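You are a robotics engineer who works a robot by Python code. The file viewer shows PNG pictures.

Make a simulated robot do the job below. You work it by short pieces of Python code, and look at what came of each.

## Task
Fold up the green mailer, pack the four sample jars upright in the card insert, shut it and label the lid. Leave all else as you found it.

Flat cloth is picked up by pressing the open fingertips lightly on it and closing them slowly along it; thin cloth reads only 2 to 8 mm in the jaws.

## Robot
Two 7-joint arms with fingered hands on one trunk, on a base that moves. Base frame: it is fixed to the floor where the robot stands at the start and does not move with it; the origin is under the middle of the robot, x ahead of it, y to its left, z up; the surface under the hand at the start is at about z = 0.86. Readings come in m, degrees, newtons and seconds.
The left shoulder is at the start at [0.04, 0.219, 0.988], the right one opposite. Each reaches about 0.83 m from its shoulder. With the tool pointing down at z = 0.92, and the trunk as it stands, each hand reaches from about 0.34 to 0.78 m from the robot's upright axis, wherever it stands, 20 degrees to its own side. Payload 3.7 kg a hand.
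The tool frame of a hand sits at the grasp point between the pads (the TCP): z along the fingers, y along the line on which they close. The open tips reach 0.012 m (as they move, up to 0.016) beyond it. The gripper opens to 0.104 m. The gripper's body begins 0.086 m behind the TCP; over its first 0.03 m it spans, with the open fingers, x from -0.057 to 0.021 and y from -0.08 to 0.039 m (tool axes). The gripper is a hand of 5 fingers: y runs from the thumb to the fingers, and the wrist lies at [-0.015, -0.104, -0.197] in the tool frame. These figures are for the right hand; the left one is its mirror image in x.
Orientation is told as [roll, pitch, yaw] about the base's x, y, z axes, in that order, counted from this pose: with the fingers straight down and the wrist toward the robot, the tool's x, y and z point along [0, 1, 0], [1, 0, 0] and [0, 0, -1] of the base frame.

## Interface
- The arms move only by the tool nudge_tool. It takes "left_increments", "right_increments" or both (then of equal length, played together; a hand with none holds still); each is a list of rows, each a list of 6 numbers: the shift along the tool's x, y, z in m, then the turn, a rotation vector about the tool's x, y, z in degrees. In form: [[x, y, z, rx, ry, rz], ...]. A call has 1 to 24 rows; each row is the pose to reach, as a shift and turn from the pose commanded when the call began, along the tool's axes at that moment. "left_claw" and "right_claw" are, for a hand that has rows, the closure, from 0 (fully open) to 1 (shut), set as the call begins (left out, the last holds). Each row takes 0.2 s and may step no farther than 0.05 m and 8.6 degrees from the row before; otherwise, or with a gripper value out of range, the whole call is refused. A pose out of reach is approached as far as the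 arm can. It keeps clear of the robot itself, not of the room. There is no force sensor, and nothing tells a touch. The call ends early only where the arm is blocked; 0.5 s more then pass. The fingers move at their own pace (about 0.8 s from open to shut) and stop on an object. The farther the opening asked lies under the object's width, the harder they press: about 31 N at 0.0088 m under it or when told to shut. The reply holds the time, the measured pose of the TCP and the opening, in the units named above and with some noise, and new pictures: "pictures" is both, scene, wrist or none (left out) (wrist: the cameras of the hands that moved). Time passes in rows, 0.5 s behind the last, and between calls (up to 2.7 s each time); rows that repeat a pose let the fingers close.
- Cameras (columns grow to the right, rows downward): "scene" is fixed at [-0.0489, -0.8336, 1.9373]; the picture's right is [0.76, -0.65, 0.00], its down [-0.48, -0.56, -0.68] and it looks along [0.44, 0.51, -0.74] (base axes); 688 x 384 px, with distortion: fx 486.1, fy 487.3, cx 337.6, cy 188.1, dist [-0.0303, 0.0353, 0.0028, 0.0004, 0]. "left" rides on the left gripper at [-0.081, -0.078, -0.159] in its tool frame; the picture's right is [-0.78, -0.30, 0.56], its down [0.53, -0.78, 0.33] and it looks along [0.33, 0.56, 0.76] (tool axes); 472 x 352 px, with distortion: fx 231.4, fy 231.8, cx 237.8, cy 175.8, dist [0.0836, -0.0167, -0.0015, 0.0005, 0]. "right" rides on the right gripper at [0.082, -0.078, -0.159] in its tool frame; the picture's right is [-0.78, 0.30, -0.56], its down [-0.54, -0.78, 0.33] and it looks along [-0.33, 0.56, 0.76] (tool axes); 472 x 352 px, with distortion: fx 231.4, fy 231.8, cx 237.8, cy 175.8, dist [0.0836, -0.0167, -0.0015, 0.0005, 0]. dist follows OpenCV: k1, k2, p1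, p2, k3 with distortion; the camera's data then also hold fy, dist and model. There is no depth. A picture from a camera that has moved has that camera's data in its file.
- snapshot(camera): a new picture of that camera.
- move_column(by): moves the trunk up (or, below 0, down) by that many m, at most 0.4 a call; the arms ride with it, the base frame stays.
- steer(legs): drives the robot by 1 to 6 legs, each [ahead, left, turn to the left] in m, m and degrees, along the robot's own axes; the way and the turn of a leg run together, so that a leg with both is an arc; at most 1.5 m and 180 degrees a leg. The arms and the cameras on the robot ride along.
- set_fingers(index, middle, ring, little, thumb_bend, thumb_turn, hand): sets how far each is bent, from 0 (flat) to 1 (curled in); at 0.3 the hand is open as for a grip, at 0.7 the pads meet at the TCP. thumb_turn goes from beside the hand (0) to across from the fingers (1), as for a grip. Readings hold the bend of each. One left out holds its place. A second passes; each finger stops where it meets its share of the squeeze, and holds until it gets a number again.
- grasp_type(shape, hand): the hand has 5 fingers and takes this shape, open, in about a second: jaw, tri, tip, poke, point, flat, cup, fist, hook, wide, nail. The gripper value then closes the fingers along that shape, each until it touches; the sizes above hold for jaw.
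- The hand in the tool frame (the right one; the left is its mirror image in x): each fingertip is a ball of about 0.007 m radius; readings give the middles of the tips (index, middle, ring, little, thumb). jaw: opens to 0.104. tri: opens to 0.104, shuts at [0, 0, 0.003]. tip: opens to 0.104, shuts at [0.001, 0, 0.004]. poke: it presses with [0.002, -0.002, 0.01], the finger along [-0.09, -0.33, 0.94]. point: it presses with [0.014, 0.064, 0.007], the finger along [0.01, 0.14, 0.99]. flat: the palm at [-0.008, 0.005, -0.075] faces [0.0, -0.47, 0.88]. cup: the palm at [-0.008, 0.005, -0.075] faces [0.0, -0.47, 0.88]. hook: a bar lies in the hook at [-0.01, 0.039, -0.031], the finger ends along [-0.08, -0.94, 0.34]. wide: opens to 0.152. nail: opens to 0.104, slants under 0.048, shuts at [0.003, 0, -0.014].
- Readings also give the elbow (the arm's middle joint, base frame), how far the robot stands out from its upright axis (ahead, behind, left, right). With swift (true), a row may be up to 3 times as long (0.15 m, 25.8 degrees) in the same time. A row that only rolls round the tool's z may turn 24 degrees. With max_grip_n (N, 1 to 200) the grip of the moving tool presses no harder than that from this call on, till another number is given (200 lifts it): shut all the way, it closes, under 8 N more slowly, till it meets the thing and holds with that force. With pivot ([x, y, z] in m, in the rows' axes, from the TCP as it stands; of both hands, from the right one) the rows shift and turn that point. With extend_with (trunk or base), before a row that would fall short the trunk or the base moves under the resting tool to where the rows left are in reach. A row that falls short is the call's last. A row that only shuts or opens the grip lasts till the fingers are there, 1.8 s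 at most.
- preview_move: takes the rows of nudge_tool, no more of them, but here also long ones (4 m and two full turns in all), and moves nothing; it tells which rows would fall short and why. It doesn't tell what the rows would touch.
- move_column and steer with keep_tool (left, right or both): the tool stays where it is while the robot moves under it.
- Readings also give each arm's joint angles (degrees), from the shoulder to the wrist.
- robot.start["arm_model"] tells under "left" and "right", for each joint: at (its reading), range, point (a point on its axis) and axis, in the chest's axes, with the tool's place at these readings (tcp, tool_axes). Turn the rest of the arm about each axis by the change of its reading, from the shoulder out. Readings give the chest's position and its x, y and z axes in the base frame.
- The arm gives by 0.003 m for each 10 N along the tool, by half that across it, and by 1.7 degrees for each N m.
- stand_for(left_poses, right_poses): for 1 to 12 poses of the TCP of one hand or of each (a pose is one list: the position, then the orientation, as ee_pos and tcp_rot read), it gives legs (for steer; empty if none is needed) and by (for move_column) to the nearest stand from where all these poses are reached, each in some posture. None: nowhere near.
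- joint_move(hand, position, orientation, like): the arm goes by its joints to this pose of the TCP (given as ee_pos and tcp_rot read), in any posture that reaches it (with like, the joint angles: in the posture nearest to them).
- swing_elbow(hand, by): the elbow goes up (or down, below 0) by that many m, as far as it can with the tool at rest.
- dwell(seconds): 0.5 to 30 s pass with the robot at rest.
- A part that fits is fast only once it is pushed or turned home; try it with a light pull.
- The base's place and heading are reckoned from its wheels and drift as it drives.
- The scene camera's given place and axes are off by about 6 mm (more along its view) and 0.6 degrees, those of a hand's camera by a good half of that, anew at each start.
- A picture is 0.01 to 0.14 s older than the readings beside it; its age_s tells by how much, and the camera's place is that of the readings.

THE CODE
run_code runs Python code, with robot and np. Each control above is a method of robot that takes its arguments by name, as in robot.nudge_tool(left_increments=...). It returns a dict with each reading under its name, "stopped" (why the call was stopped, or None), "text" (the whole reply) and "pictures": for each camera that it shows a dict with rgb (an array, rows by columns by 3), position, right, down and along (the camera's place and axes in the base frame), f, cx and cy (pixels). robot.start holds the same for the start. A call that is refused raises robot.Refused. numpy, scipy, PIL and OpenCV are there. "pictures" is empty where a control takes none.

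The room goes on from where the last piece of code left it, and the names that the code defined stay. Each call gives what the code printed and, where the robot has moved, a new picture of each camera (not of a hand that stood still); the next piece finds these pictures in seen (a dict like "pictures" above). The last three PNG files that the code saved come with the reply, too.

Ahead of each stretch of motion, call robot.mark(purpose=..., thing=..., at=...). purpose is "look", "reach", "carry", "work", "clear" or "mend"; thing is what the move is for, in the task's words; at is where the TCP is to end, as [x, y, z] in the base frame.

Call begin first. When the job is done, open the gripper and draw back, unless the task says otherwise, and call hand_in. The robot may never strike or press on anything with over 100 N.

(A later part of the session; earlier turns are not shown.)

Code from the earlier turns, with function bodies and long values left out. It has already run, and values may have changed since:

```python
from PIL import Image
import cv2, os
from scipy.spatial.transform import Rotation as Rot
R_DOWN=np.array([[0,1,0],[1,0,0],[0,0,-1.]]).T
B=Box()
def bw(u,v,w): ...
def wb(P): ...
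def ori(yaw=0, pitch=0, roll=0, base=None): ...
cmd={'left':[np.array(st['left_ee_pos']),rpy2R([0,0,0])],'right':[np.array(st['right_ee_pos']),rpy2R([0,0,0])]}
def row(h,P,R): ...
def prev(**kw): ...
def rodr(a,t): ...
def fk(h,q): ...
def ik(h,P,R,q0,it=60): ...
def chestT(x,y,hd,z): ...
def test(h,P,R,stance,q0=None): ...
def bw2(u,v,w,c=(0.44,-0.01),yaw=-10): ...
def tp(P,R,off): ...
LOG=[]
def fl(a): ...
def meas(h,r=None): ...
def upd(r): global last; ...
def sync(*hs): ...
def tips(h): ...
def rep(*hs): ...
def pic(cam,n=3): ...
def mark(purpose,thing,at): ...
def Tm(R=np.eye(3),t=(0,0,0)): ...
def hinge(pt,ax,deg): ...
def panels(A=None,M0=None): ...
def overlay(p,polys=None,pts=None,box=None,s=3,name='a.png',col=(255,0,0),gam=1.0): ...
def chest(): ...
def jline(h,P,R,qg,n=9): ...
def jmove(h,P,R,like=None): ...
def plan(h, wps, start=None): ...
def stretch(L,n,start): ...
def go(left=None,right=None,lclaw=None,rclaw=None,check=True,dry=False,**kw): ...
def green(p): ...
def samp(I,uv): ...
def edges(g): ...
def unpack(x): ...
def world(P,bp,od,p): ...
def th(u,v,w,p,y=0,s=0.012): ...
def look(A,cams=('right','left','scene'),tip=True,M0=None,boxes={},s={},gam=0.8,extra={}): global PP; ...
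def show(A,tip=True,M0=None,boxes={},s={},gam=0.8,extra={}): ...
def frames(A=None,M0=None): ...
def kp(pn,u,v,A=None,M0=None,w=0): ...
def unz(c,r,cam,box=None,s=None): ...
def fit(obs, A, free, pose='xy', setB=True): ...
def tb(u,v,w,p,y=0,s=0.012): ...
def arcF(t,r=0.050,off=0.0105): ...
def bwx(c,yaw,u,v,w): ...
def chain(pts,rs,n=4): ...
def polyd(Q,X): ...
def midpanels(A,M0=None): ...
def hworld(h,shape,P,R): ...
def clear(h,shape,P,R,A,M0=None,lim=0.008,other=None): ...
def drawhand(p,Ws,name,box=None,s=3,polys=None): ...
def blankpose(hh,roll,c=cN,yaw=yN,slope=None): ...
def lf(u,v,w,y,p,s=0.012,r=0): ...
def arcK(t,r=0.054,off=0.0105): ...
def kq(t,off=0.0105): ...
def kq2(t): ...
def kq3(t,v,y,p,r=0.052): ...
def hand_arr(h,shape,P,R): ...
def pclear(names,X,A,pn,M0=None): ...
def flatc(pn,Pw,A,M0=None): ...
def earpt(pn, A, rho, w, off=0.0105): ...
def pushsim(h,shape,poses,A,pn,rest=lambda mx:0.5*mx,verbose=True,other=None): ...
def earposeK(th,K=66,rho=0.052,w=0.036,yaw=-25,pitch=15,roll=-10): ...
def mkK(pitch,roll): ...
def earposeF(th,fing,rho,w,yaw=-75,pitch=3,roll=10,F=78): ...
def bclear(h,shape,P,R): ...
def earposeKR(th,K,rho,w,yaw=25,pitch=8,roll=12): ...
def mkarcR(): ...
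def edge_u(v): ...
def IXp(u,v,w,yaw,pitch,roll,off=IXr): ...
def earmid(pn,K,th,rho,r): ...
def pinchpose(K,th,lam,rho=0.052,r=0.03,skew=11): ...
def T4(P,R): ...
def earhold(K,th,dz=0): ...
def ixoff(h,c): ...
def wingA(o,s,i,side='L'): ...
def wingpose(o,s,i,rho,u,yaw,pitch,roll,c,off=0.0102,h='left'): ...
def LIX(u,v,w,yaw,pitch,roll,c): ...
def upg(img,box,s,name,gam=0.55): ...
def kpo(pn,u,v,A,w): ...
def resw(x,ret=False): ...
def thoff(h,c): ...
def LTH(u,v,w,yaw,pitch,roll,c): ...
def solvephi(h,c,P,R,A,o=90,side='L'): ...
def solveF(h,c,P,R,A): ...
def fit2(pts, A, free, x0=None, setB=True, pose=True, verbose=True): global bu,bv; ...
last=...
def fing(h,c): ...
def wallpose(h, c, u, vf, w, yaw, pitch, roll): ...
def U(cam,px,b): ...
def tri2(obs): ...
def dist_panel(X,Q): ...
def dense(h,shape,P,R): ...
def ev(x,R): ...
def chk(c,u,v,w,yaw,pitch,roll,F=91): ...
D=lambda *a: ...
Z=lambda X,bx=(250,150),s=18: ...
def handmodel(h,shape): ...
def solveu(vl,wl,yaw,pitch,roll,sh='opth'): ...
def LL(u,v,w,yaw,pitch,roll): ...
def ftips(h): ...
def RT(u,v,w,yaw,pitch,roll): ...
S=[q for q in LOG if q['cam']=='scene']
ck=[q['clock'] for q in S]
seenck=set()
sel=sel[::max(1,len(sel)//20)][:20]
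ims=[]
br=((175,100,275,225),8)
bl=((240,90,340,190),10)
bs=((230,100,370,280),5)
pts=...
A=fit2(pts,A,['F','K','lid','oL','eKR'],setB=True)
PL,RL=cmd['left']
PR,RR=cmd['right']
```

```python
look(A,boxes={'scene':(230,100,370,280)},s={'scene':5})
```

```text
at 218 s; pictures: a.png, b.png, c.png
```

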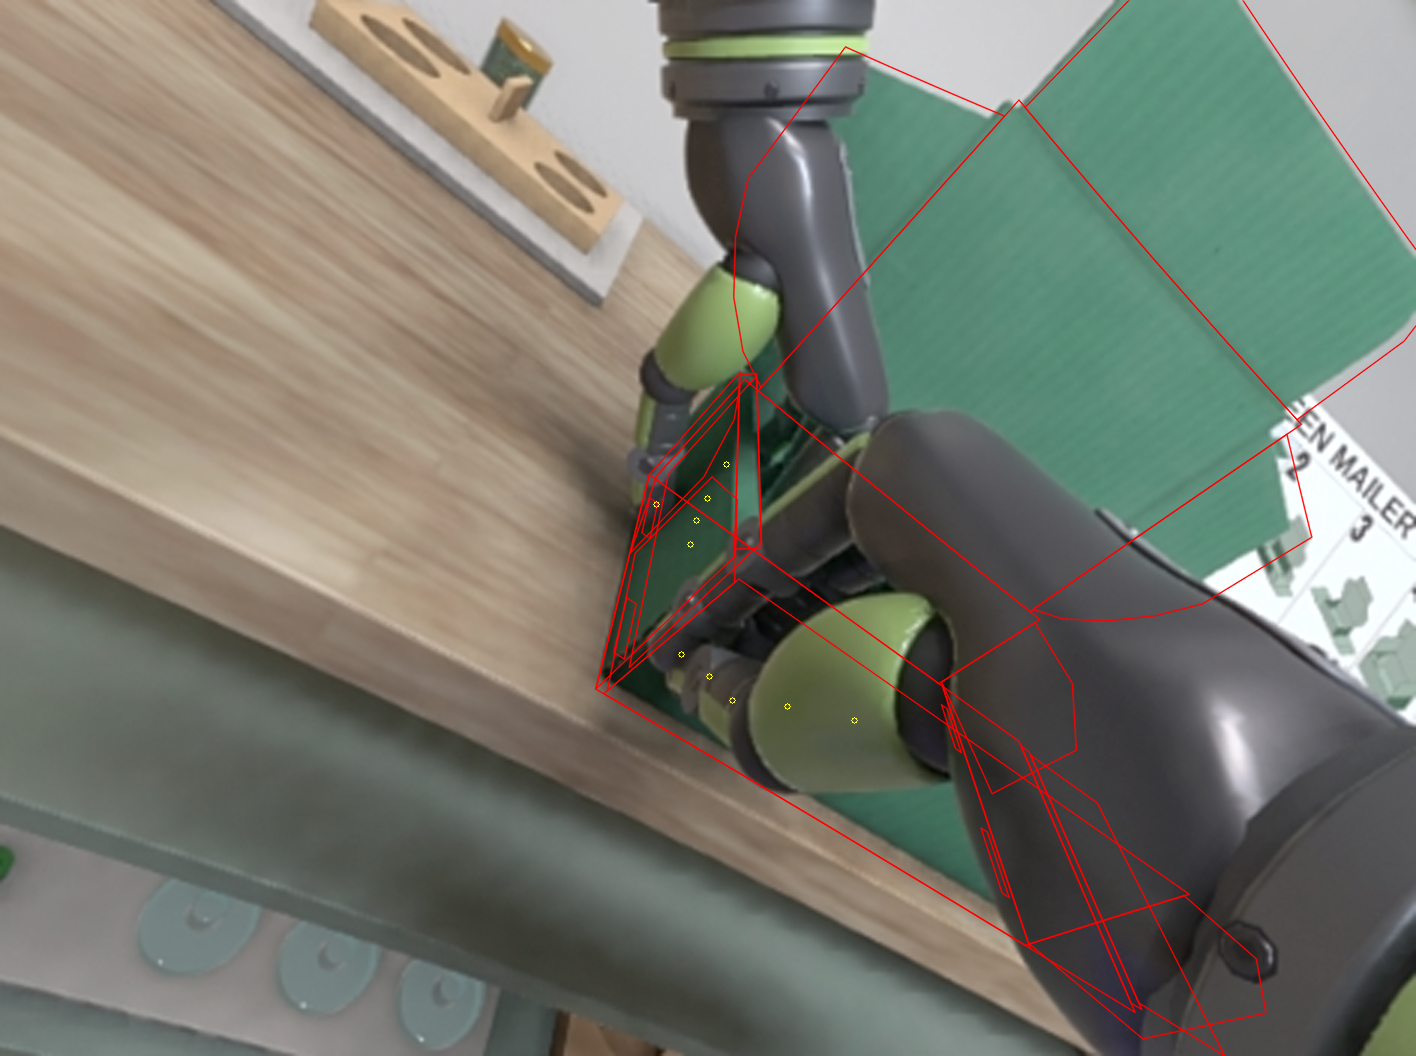

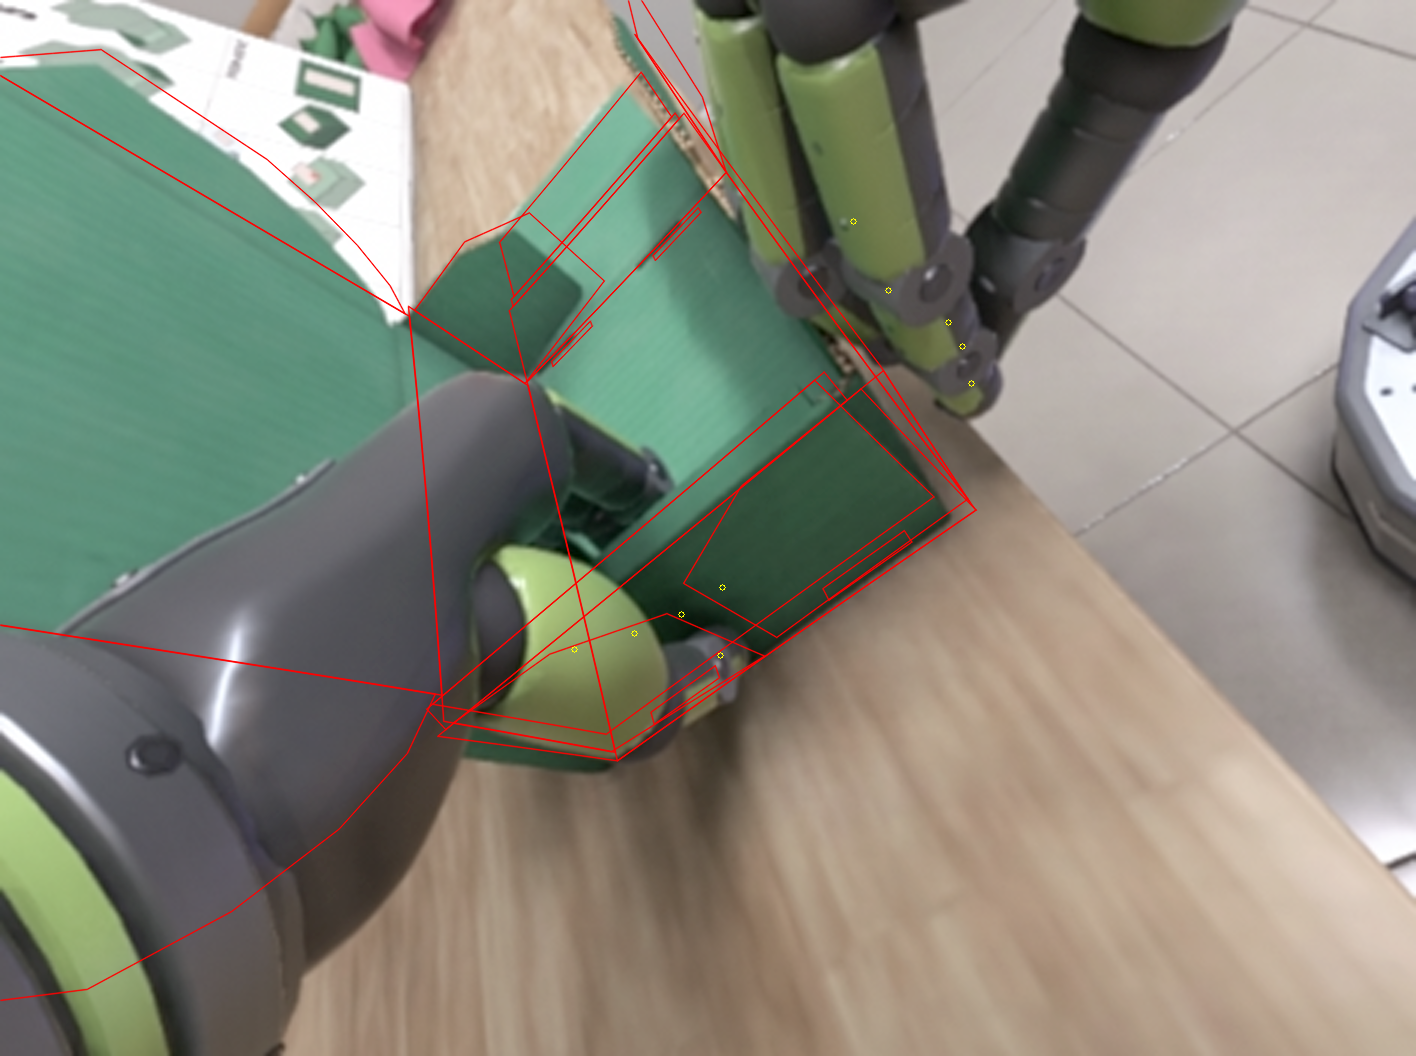

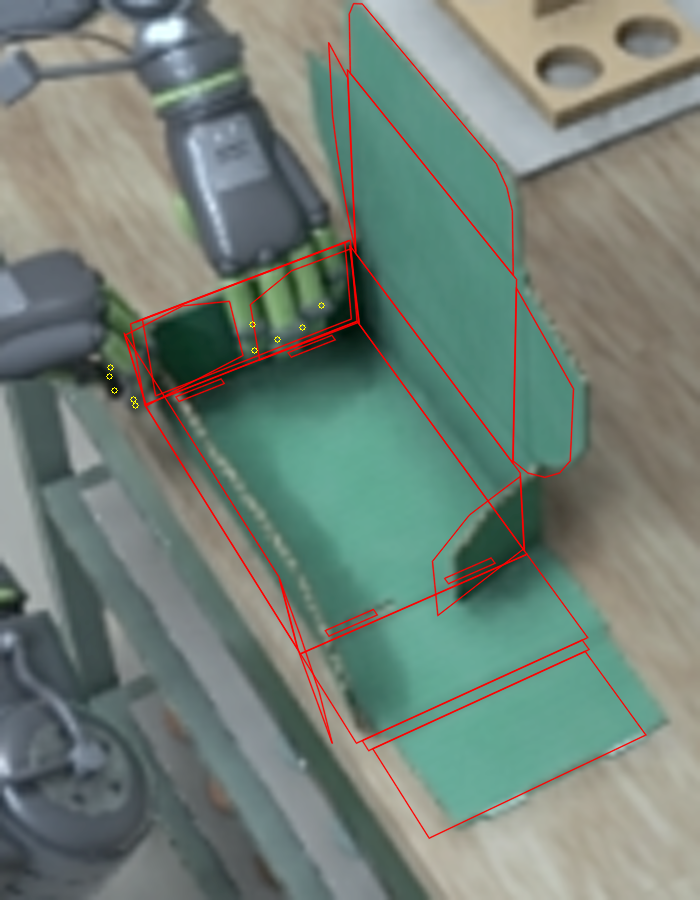

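```python
print(B.c,B.yaw); print(A)
rep()
```

```text
[ 0.4722381  -0.03655851  0.8611    ] -11.121893235519407
{'F': np.float64(85.25506636484755), 'K': np.float64(91.81314973871878), 'eFL': np.float64(86.31417073168576), 'eFR': np.float64(-9.776132629846899), 'eKL': np.float64(87.54833366809406), 'eKR': np.float64(75.34577706893579), 'oL': np.float64(89.82072116300473), 'sL': 45, 'iL': 135, 'oR': 0, 'sR': 0, 'iR': 0, 'lid': np.float64(-3.3206895825866782), 'fL': -15, 'fR': 0, 'tuck': 0}
left tcp [0.4958 0.07   0.8876] box [0.0026 0.1091 0.0265] err mm [ 6.5 -0.2  4.5] deg [-0.2 -0.7  0.5] gap 0.0147 bend [0.65, 0.66, 0.65, 0.65, 0.75, 1.0] q [ 70  23 -57  62  96 -81 -63]
right tcp [0.4002 0.0772 0.9073] box [-0.0926  0.0977  0.0462] err mm [-3.7  0.9 -0.8] deg [ 0.  -0.3  0.2] gap 0.0 bend [0.71, 0.73, 0.71, 0.71, 0.75, 1.0] q [  58    4  -76  111   -4 -105   76]
at 218 s; pictures: none, as the robot has not moved
```

```python
look(A,boxes={'scene':(230,100,370,280)},s={'scene':5})
```

```text
at 218 s; pictures: a.png, b.png, c.png
```

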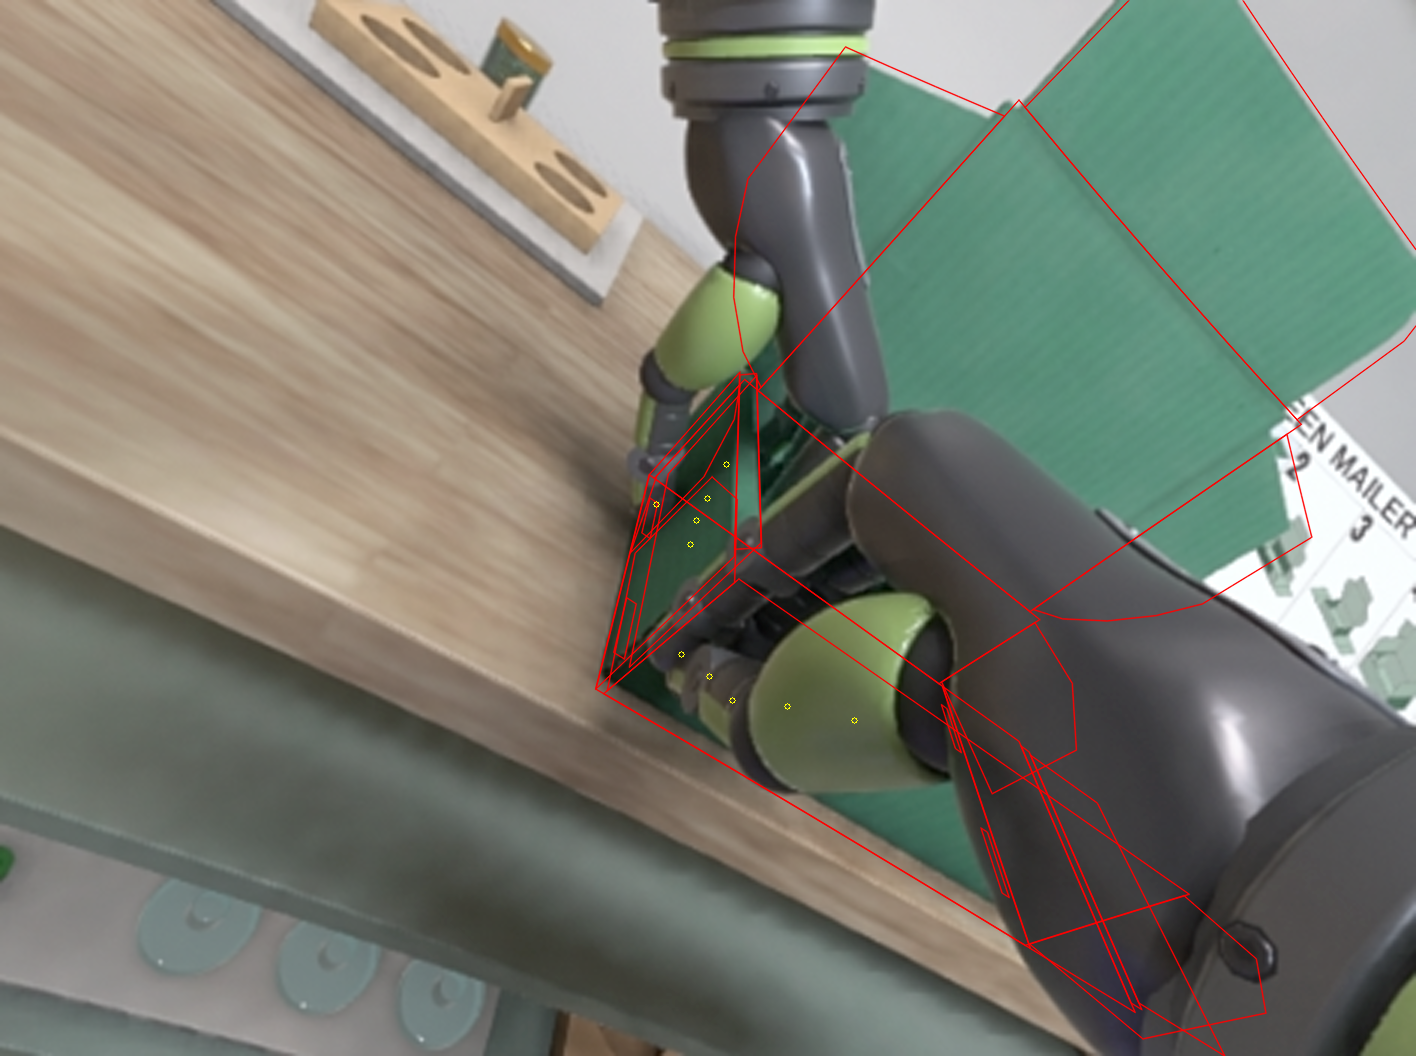

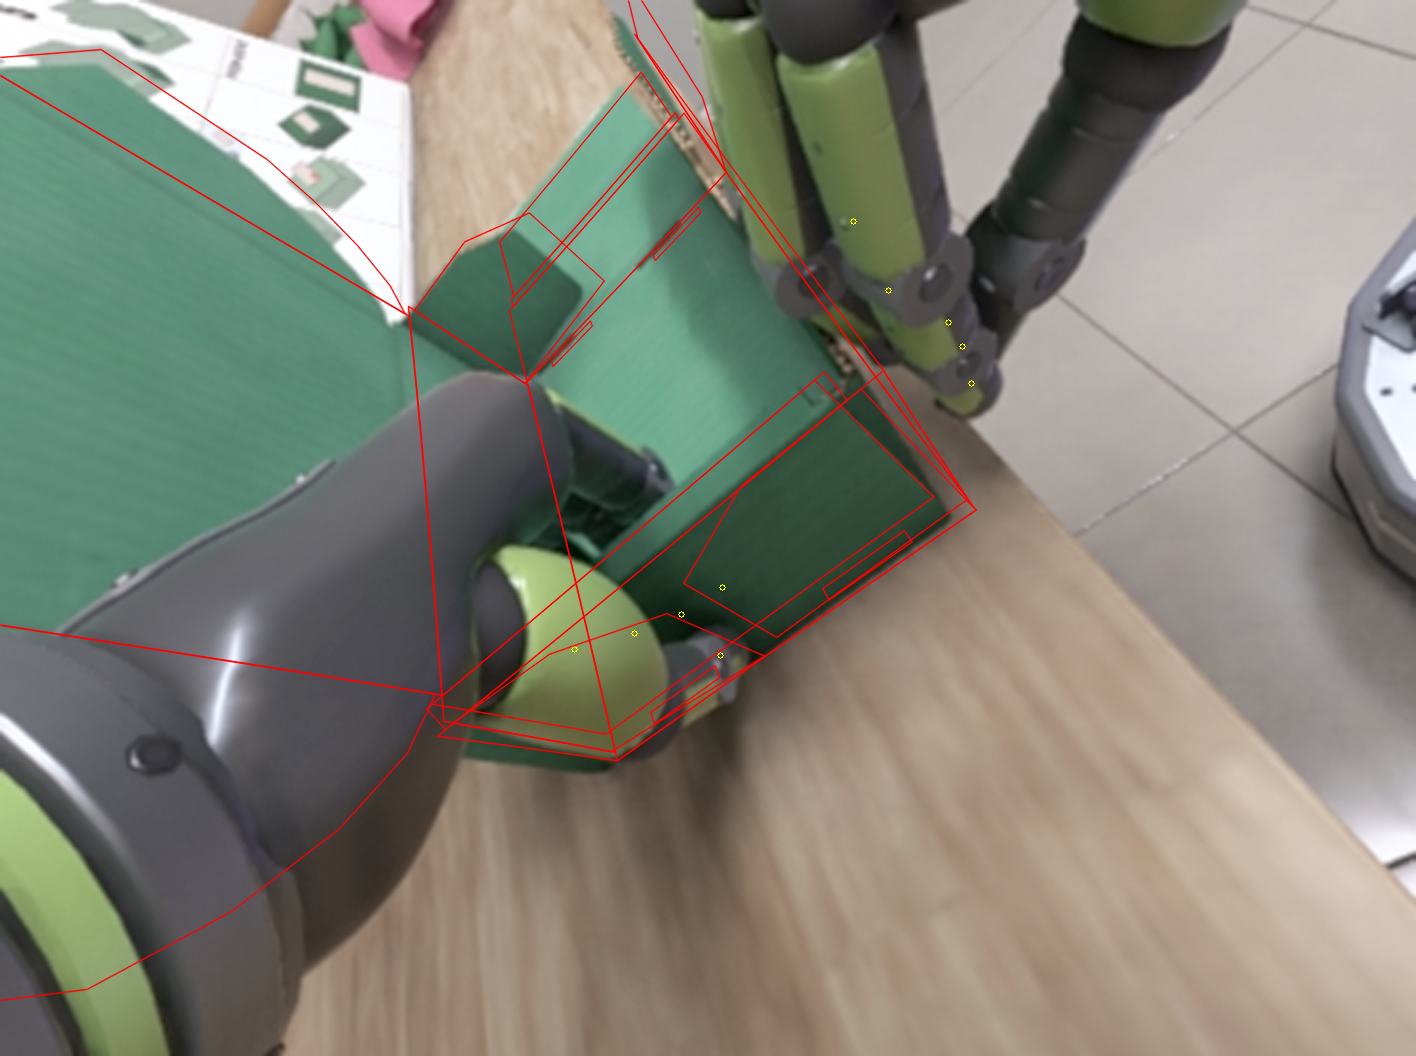

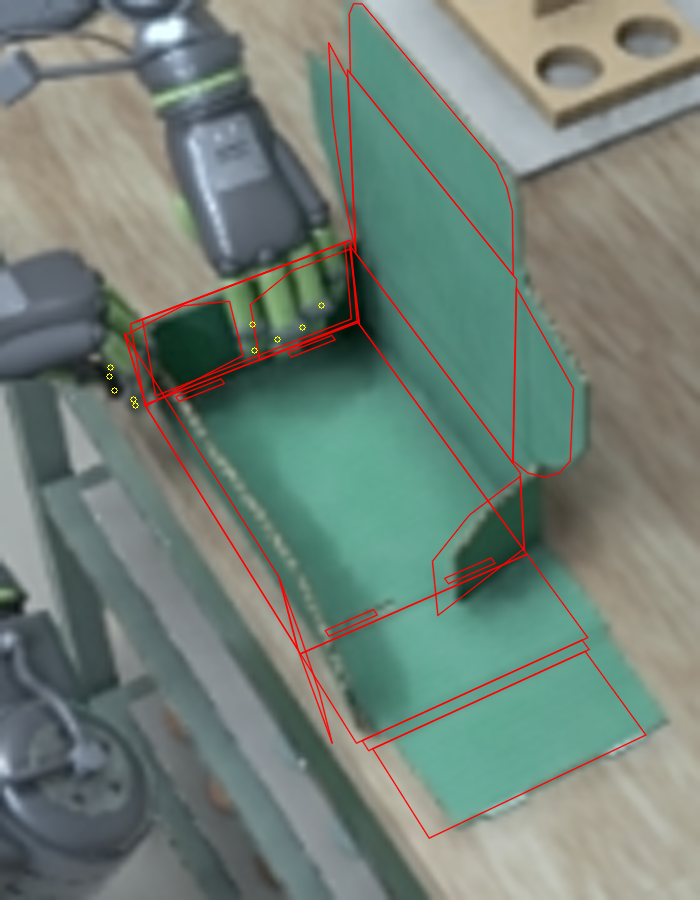

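```python
sb=((230,100),5)
pts=[('scene','iR',0.0667,-0.248,0,(667,720),sb),('scene','iR',-0.0667,-0.248,0,(457,826),sb),('scene','K',0.1395,-0.1046,0,(542,466),sb),('scene','eKR',0.0735,-0.1714,0,(458,598),sb),
('left','oL',-0.0715,0.1077,-0.003,(950,517)),('left','base',-0.023,-0.1013,0,(638,268)),('left','base',-0.052,-0.1013,0,(680,222)),('left','K',0.1395,-0.1046,0,(395,323))]
A=fit2(pts,A,['K','eKR'])
show(A,boxes={'scene':(230,100,370,280)},s={'scene':5})
rep()
```

```text
d [ 7.7 -5.2] 1.24 {'K': np.float64(90.3), 'eKR': np.float64(79.3)} res [1.5 1.8 0.1 1.7 0.6 0.6 0.7 1.2] B [ 0.4799 -0.0418  0.8611] -9.88
left tcp [0.4958 0.07   0.8876] box [-0.0036  0.1129  0.0265] err mm [ 6.5 -0.3  4.5] deg [-0.3 -0.7  0.5] gap 0.0147 bend [0.65, 0.66, 0.65, 0.65, 0.75, 1.0] q [ 70  23 -57  62  96 -81 -63]
right tcp [0.4002 0.0772 0.9073] box [-0.099   0.1036  0.0462] err mm [-3.7  1.  -0.8] deg [-0.  -0.3  0.2] gap 0.0 bend [0.71, 0.73, 0.71, 0.71, 0.75, 1.0] q [  58    4  -76  111   -4 -105   76]
at 218 s; pictures: a.png, b.png, c.png
```

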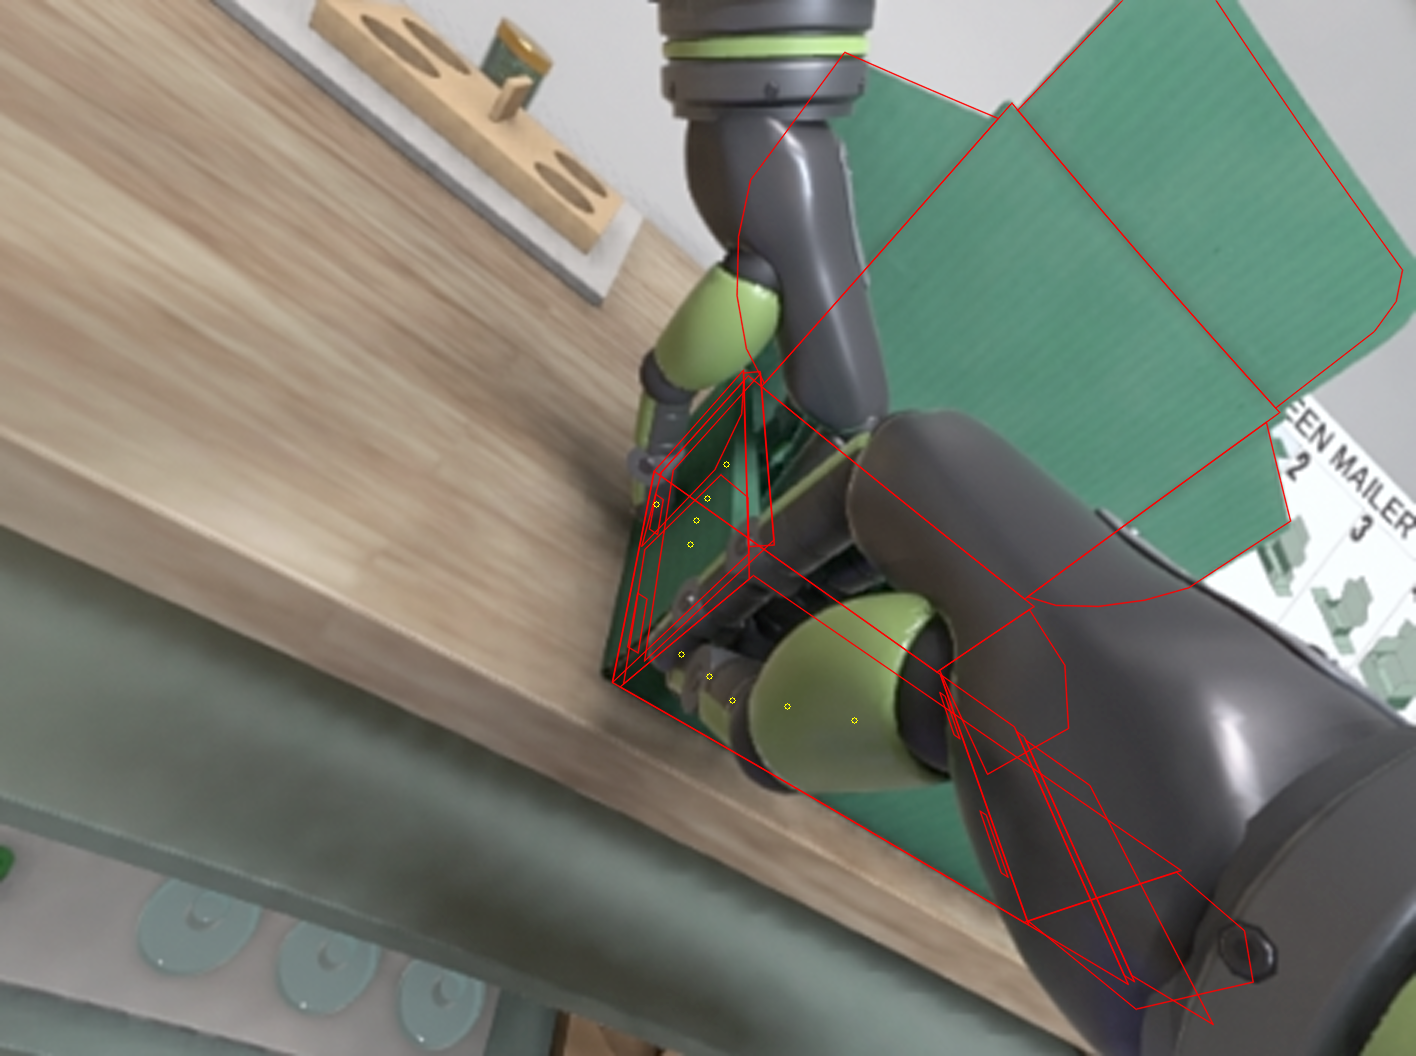

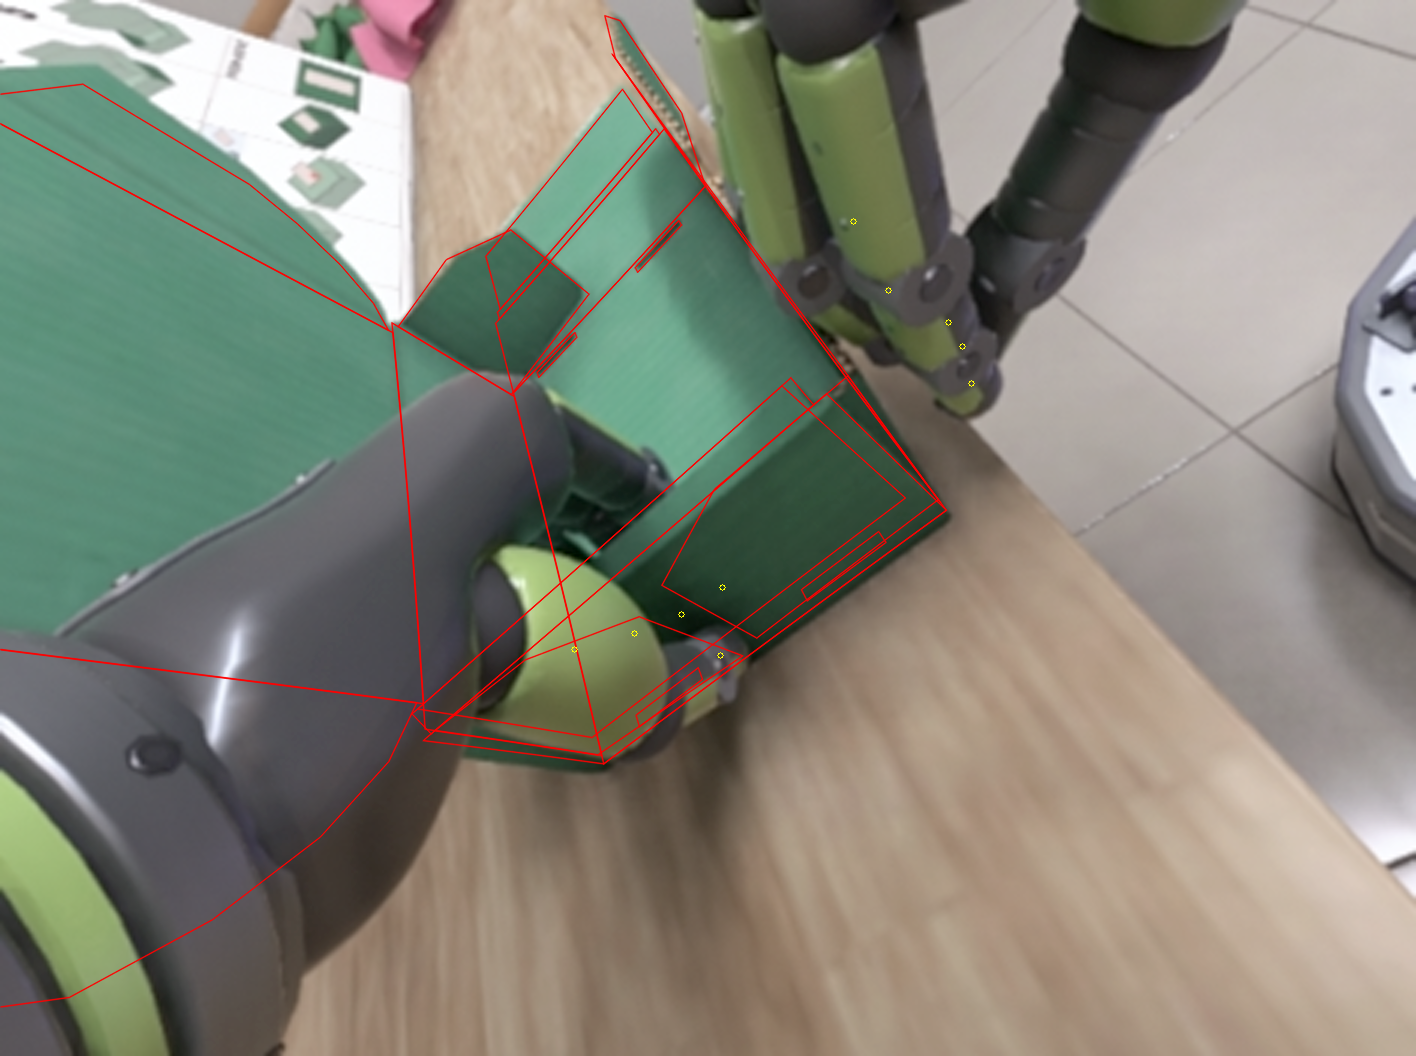

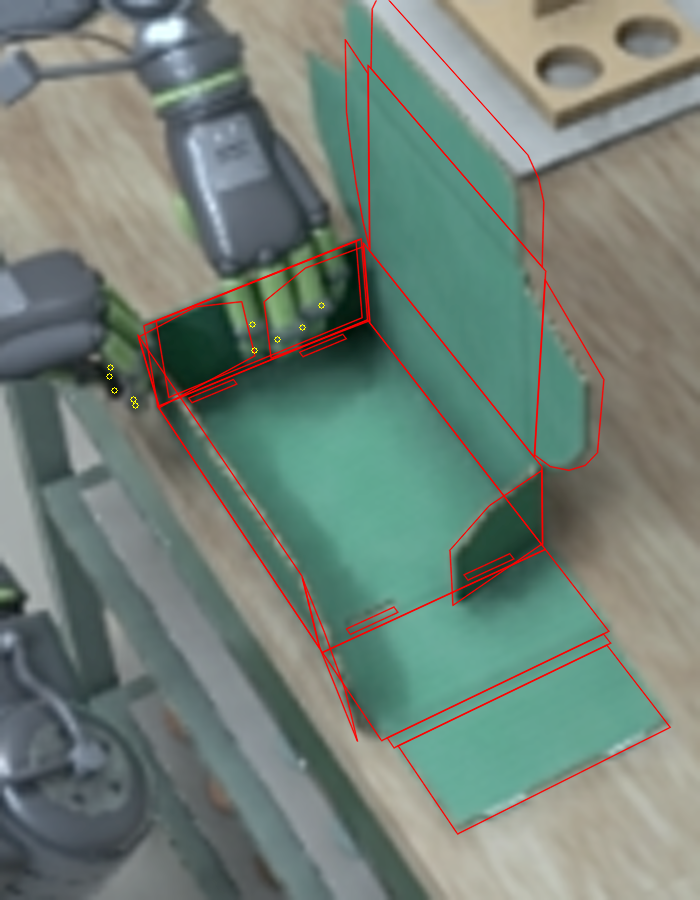

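```python
A['lid']=2
P0,R0=cmd['right']
def eul(R):
    M=Rot.from_euler('z',-B.yaw,degrees=True).as_matrix()@R@R_DOWN.T
    e=Rot.from_matrix(M).as_euler('ZYX',degrees=True); return np.round([e[0],-e[1],e[2]],1)
print(eul(R0),eul(cmd['left'][1]),wb(P0),wb(cmd['left'][0]))
Lw_=hworld('left',1.0,*meas('left'))
Pg,Rg=pinchpose(90.3,95,42)
print(wb(Pg),eul(Rg))
W=[(bw(-0.122,0.095,0.058),ori(3,25,0)),(bw(-0.125,0.02,0.105),ori(35,18,-15)),(bw(-0.075,-0.07,0.125),ori(72,6,-34)),(Pg-Rg[:,2]*0.085+np.array([0,0,0.02]),Rg)]
print(wb(W[-1][0]))
for i,(P,R) in enumerate(plan('right',W)):
    print(i,np.round(wb(P),3),clear('right',max(0.35,1-0.25*i),P,R,A,other=Lw_)[:4])
go(right=W,dry=True);
for t in np.linspace(0,1,6):
    P=W[-1][0]*(1-t)+Pg*t; print(t,clear('right',0.4,P,Rg,A,other=Lw_)[:5])
print(prev(right=[(W[1][0],W[1][1]),W[3],(Pg,Rg)]))
```

```text
[-0.2 25.  -0. ] [-95.2   3.    2. ] [-0.09527524  0.10258811  0.047     ] [-0.01009393  0.11319881  0.022     ]
[ 0.01710079 -0.09878846  0.0319571 ] [ 96.  -0. -42.]
[-0.03946373 -0.10473363  0.11512441]
0 [-0.122  0.095  0.058] []
1 [-0.123  0.08   0.067] []
2 [-0.123  0.065  0.077] []
3 [-0.124  0.05   0.086] []
4 [-0.124  0.035  0.096] []
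5 [-0.125  0.02   0.105] []
6 [-0.117  0.005  0.108] []
7 [-0.108 -0.01   0.112] []
8 [-0.1   -0.025  0.115] []
9 [-0.092 -0.04   0.118] []
10 [-0.083 -0.055  0.122] []
11 [-0.075 -0.07   0.125] []
12 [-0.066 -0.079  0.123] []
13 [-0.057 -0.087  0.12 ] []
14 [-0.048 -0.096  0.118] []
15 [-0.039 -0.105  0.115] []
16 rows every row is in reach
right fingertips at the last pose, as now bent (base frame): [[0.422, -0.135, 0.969], [0.432, -0.142, 0.982], [0.443, -0.137, 0.994], [0.447, -0.134, 1.013], [0.424, -0.139, 0.977]]
0.0 []
0.2 []
0.4 []
0.6000000000000001 []
0.8 []
1.0 []
every row is in reach
right fingertips at the last pose, as now bent (base frame): [[0.478, -0.139, 0.886], [0.489, -0.146, 0.899], [0.5, -0.141, 0.911], [0.503, -0.138, 0.93], [0.481, -0.142, 0.893]]
at 218 s; pictures: scene
```

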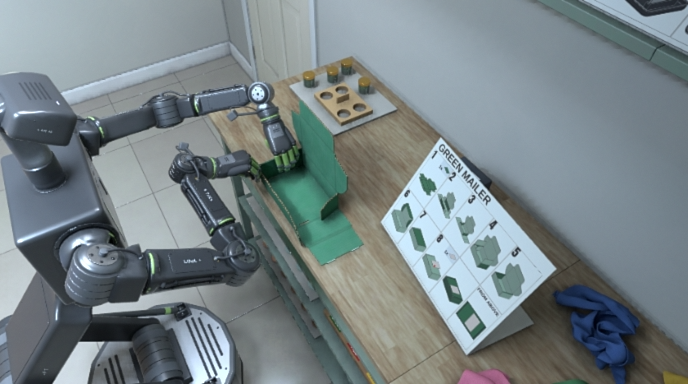

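```python
mark('mend','back right ear of the mailer (hold the box and back wall)',Pg)
go(right=[(bw(-0.120,0.098,0.054),ori(2,25,0),1),(bw(-0.126,0.07,0.08),ori(13,23,-5),2)])
go(right=W[1:],rclaw=0.4)
print({k:v for k,v in last.items() if 'elbow' in k})
look(A,boxes={'scene':(230,100,370,280)},s={'scene':5})
```

```text
right tcp [0.3686 0.049  0.9407] box [-0.1253  0.0704  0.0796] err mm [ 0.7  0.4 -0.4] deg [-0.  -0.2 -0.1] gap 0.0 bend [0.68, 0.72, 0.71, 0.71, 0.75, 1.0] q [  61   13  -72  124    7 -105   66]
right tcp [ 0.4241 -0.1375  0.9747] box [-0.0386 -0.1039  0.1136] err mm [ 0.9  0.9 -1.5] deg [ 0.2  0.1 -0.3] gap 0.0649 bend [0.46, 0.46, 0.46, 0.46, 0.45, 1.0] q [ 73  55 -65 110  87 -50 -59]
{'left_elbow': [0.2968, 0.3594, 1.0273], 'right_elbow': [0.0706, -0.4084, 1.0685]}
at 223 s; pictures: scene, right, left, a.png, b.png, c.png
```

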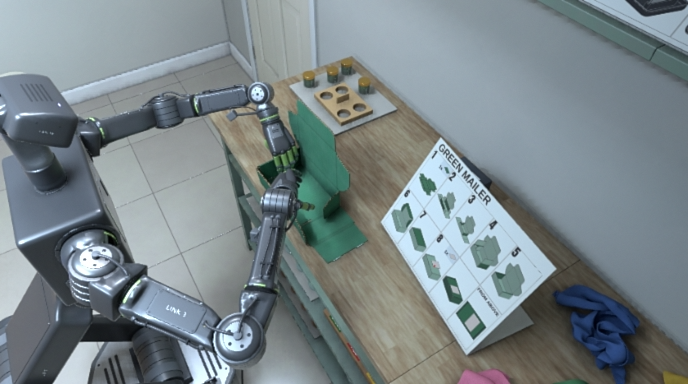

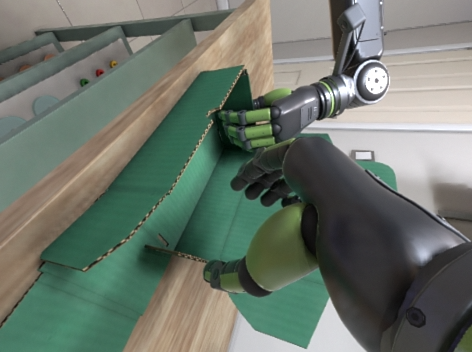

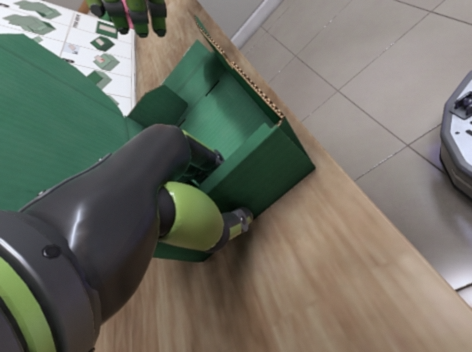

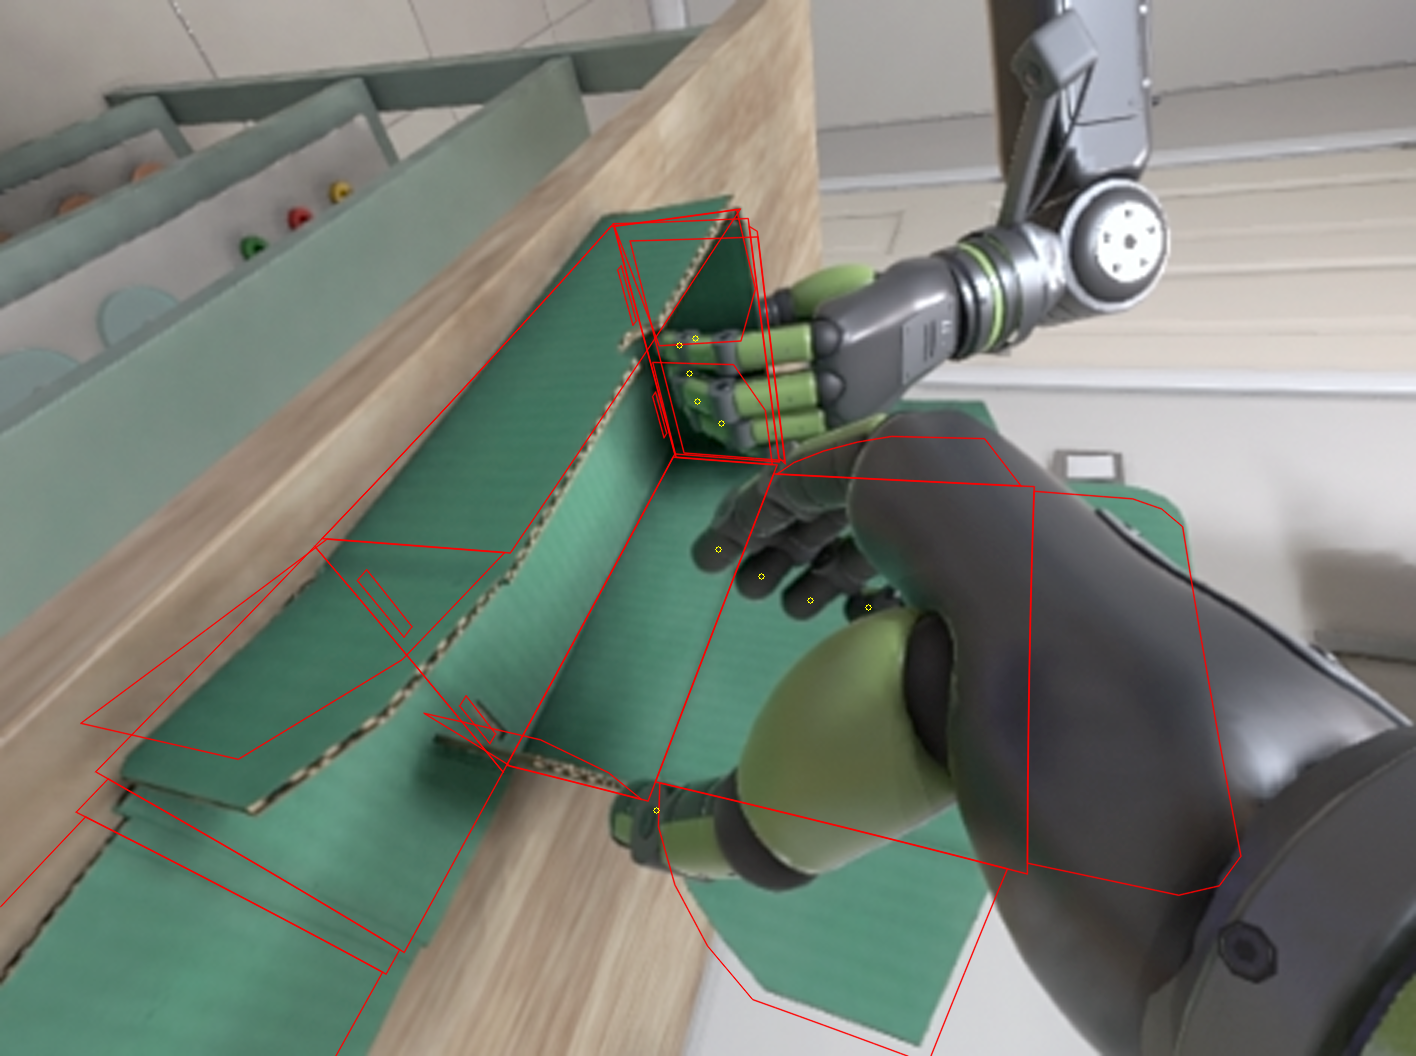

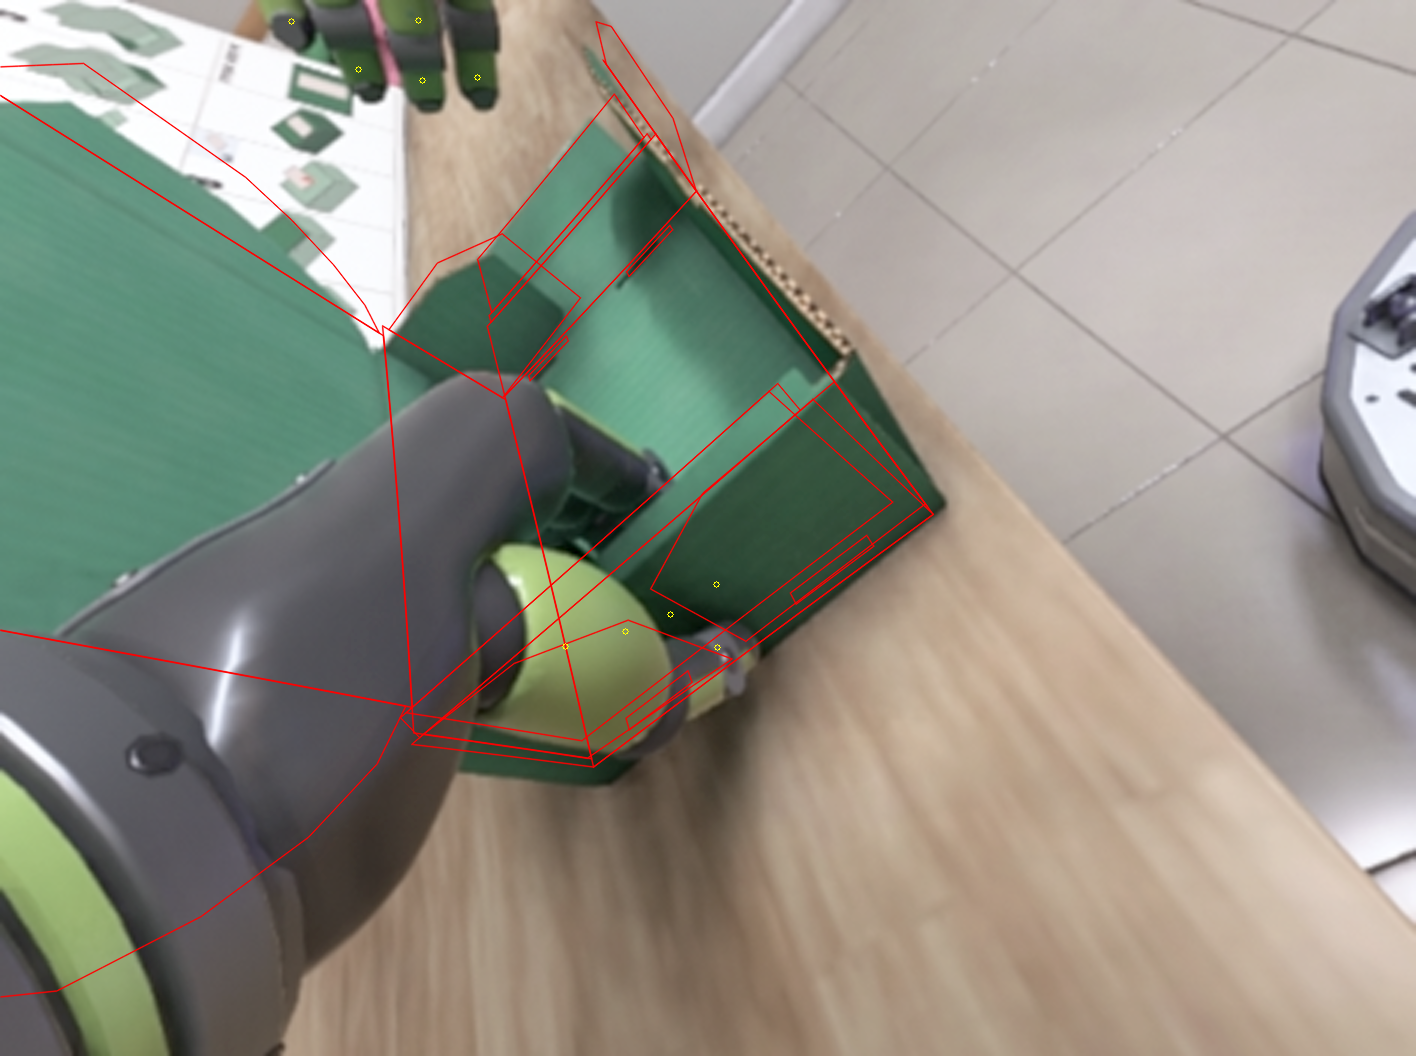

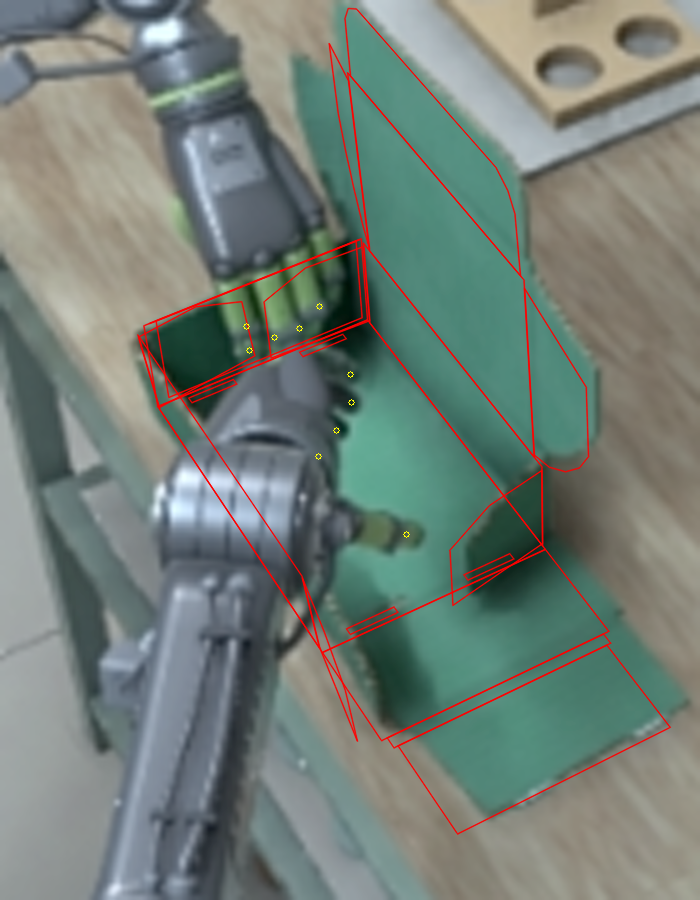

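```python
pts=[('scene','iR',0.0667,-0.248,0,(690,705),sb),('scene','iR',-0.0667,-0.248,0,(486,815),sb),('scene','K',0.1395,-0.1046,0,(545,460),sb),
('left','oL',-0.0715,0.1077,-0.003,(946,503)),('left','K',0.1395,-0.1046,0,(378,350)),('left','eKR',0.0735,-0.1714,0,(564,320)),('left','eKR',0.1218,-0.1714,0,(492,256)),
('right','oL',-0.0715,0.1077,-0.003,(603,214)),('right','eFR',-0.0735,-0.1714,-0.003,(122,778)),('right','eFR',-0.1218,-0.1714,-0.0015,(252,808)),('right','oR',0.0715,-0.1762,0,(429,943)),('right','eKR',0.0735,-0.1714,-0.0015,(436,738)),('right','F',-0.1383,0.1046,-0.0015,(736,211))]
A=fit2(pts,A,['K','eKR','F','eFR'])
show(A,boxes={'scene':(230,100,370,280)},s={'scene':5})
rep()
```

```text
d [3.8 0.9] 4.05 {'K': np.float64(92.4), 'eKR': np.float64(76.4), 'F': np.float64(79.3), 'eFR': np.float64(-6.6)} res [1.7 1.8 1.6 0.9 2.3 1.4 1.  2.3 1.5 1.5 1.8 1.8 9.1] B [ 0.4838 -0.0409  0.8611] -5.83
left tcp [0.4938 0.0697 0.8888] box [-0.0013  0.111   0.0277] err mm [ 4.5 -1.3  5.7] deg [ 0.1 -0.3  0.4] gap 0.0116 bend [0.65, 0.67, 0.66, 0.65, 0.74, 1.0] q [ 70  23 -57  63  96 -82 -62]
right tcp [ 0.4241 -0.1375  0.9747] box [-0.0496 -0.1022  0.1136] err mm [ 0.9  0.8 -1.5] deg [ 0.2  0.1 -0.3] gap 0.0649 bend [0.46, 0.46, 0.46, 0.46, 0.45, 1.0] q [ 73  55 -65 110  87 -50 -59]
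at 223 s; pictures: a.png, b.png, c.png
```

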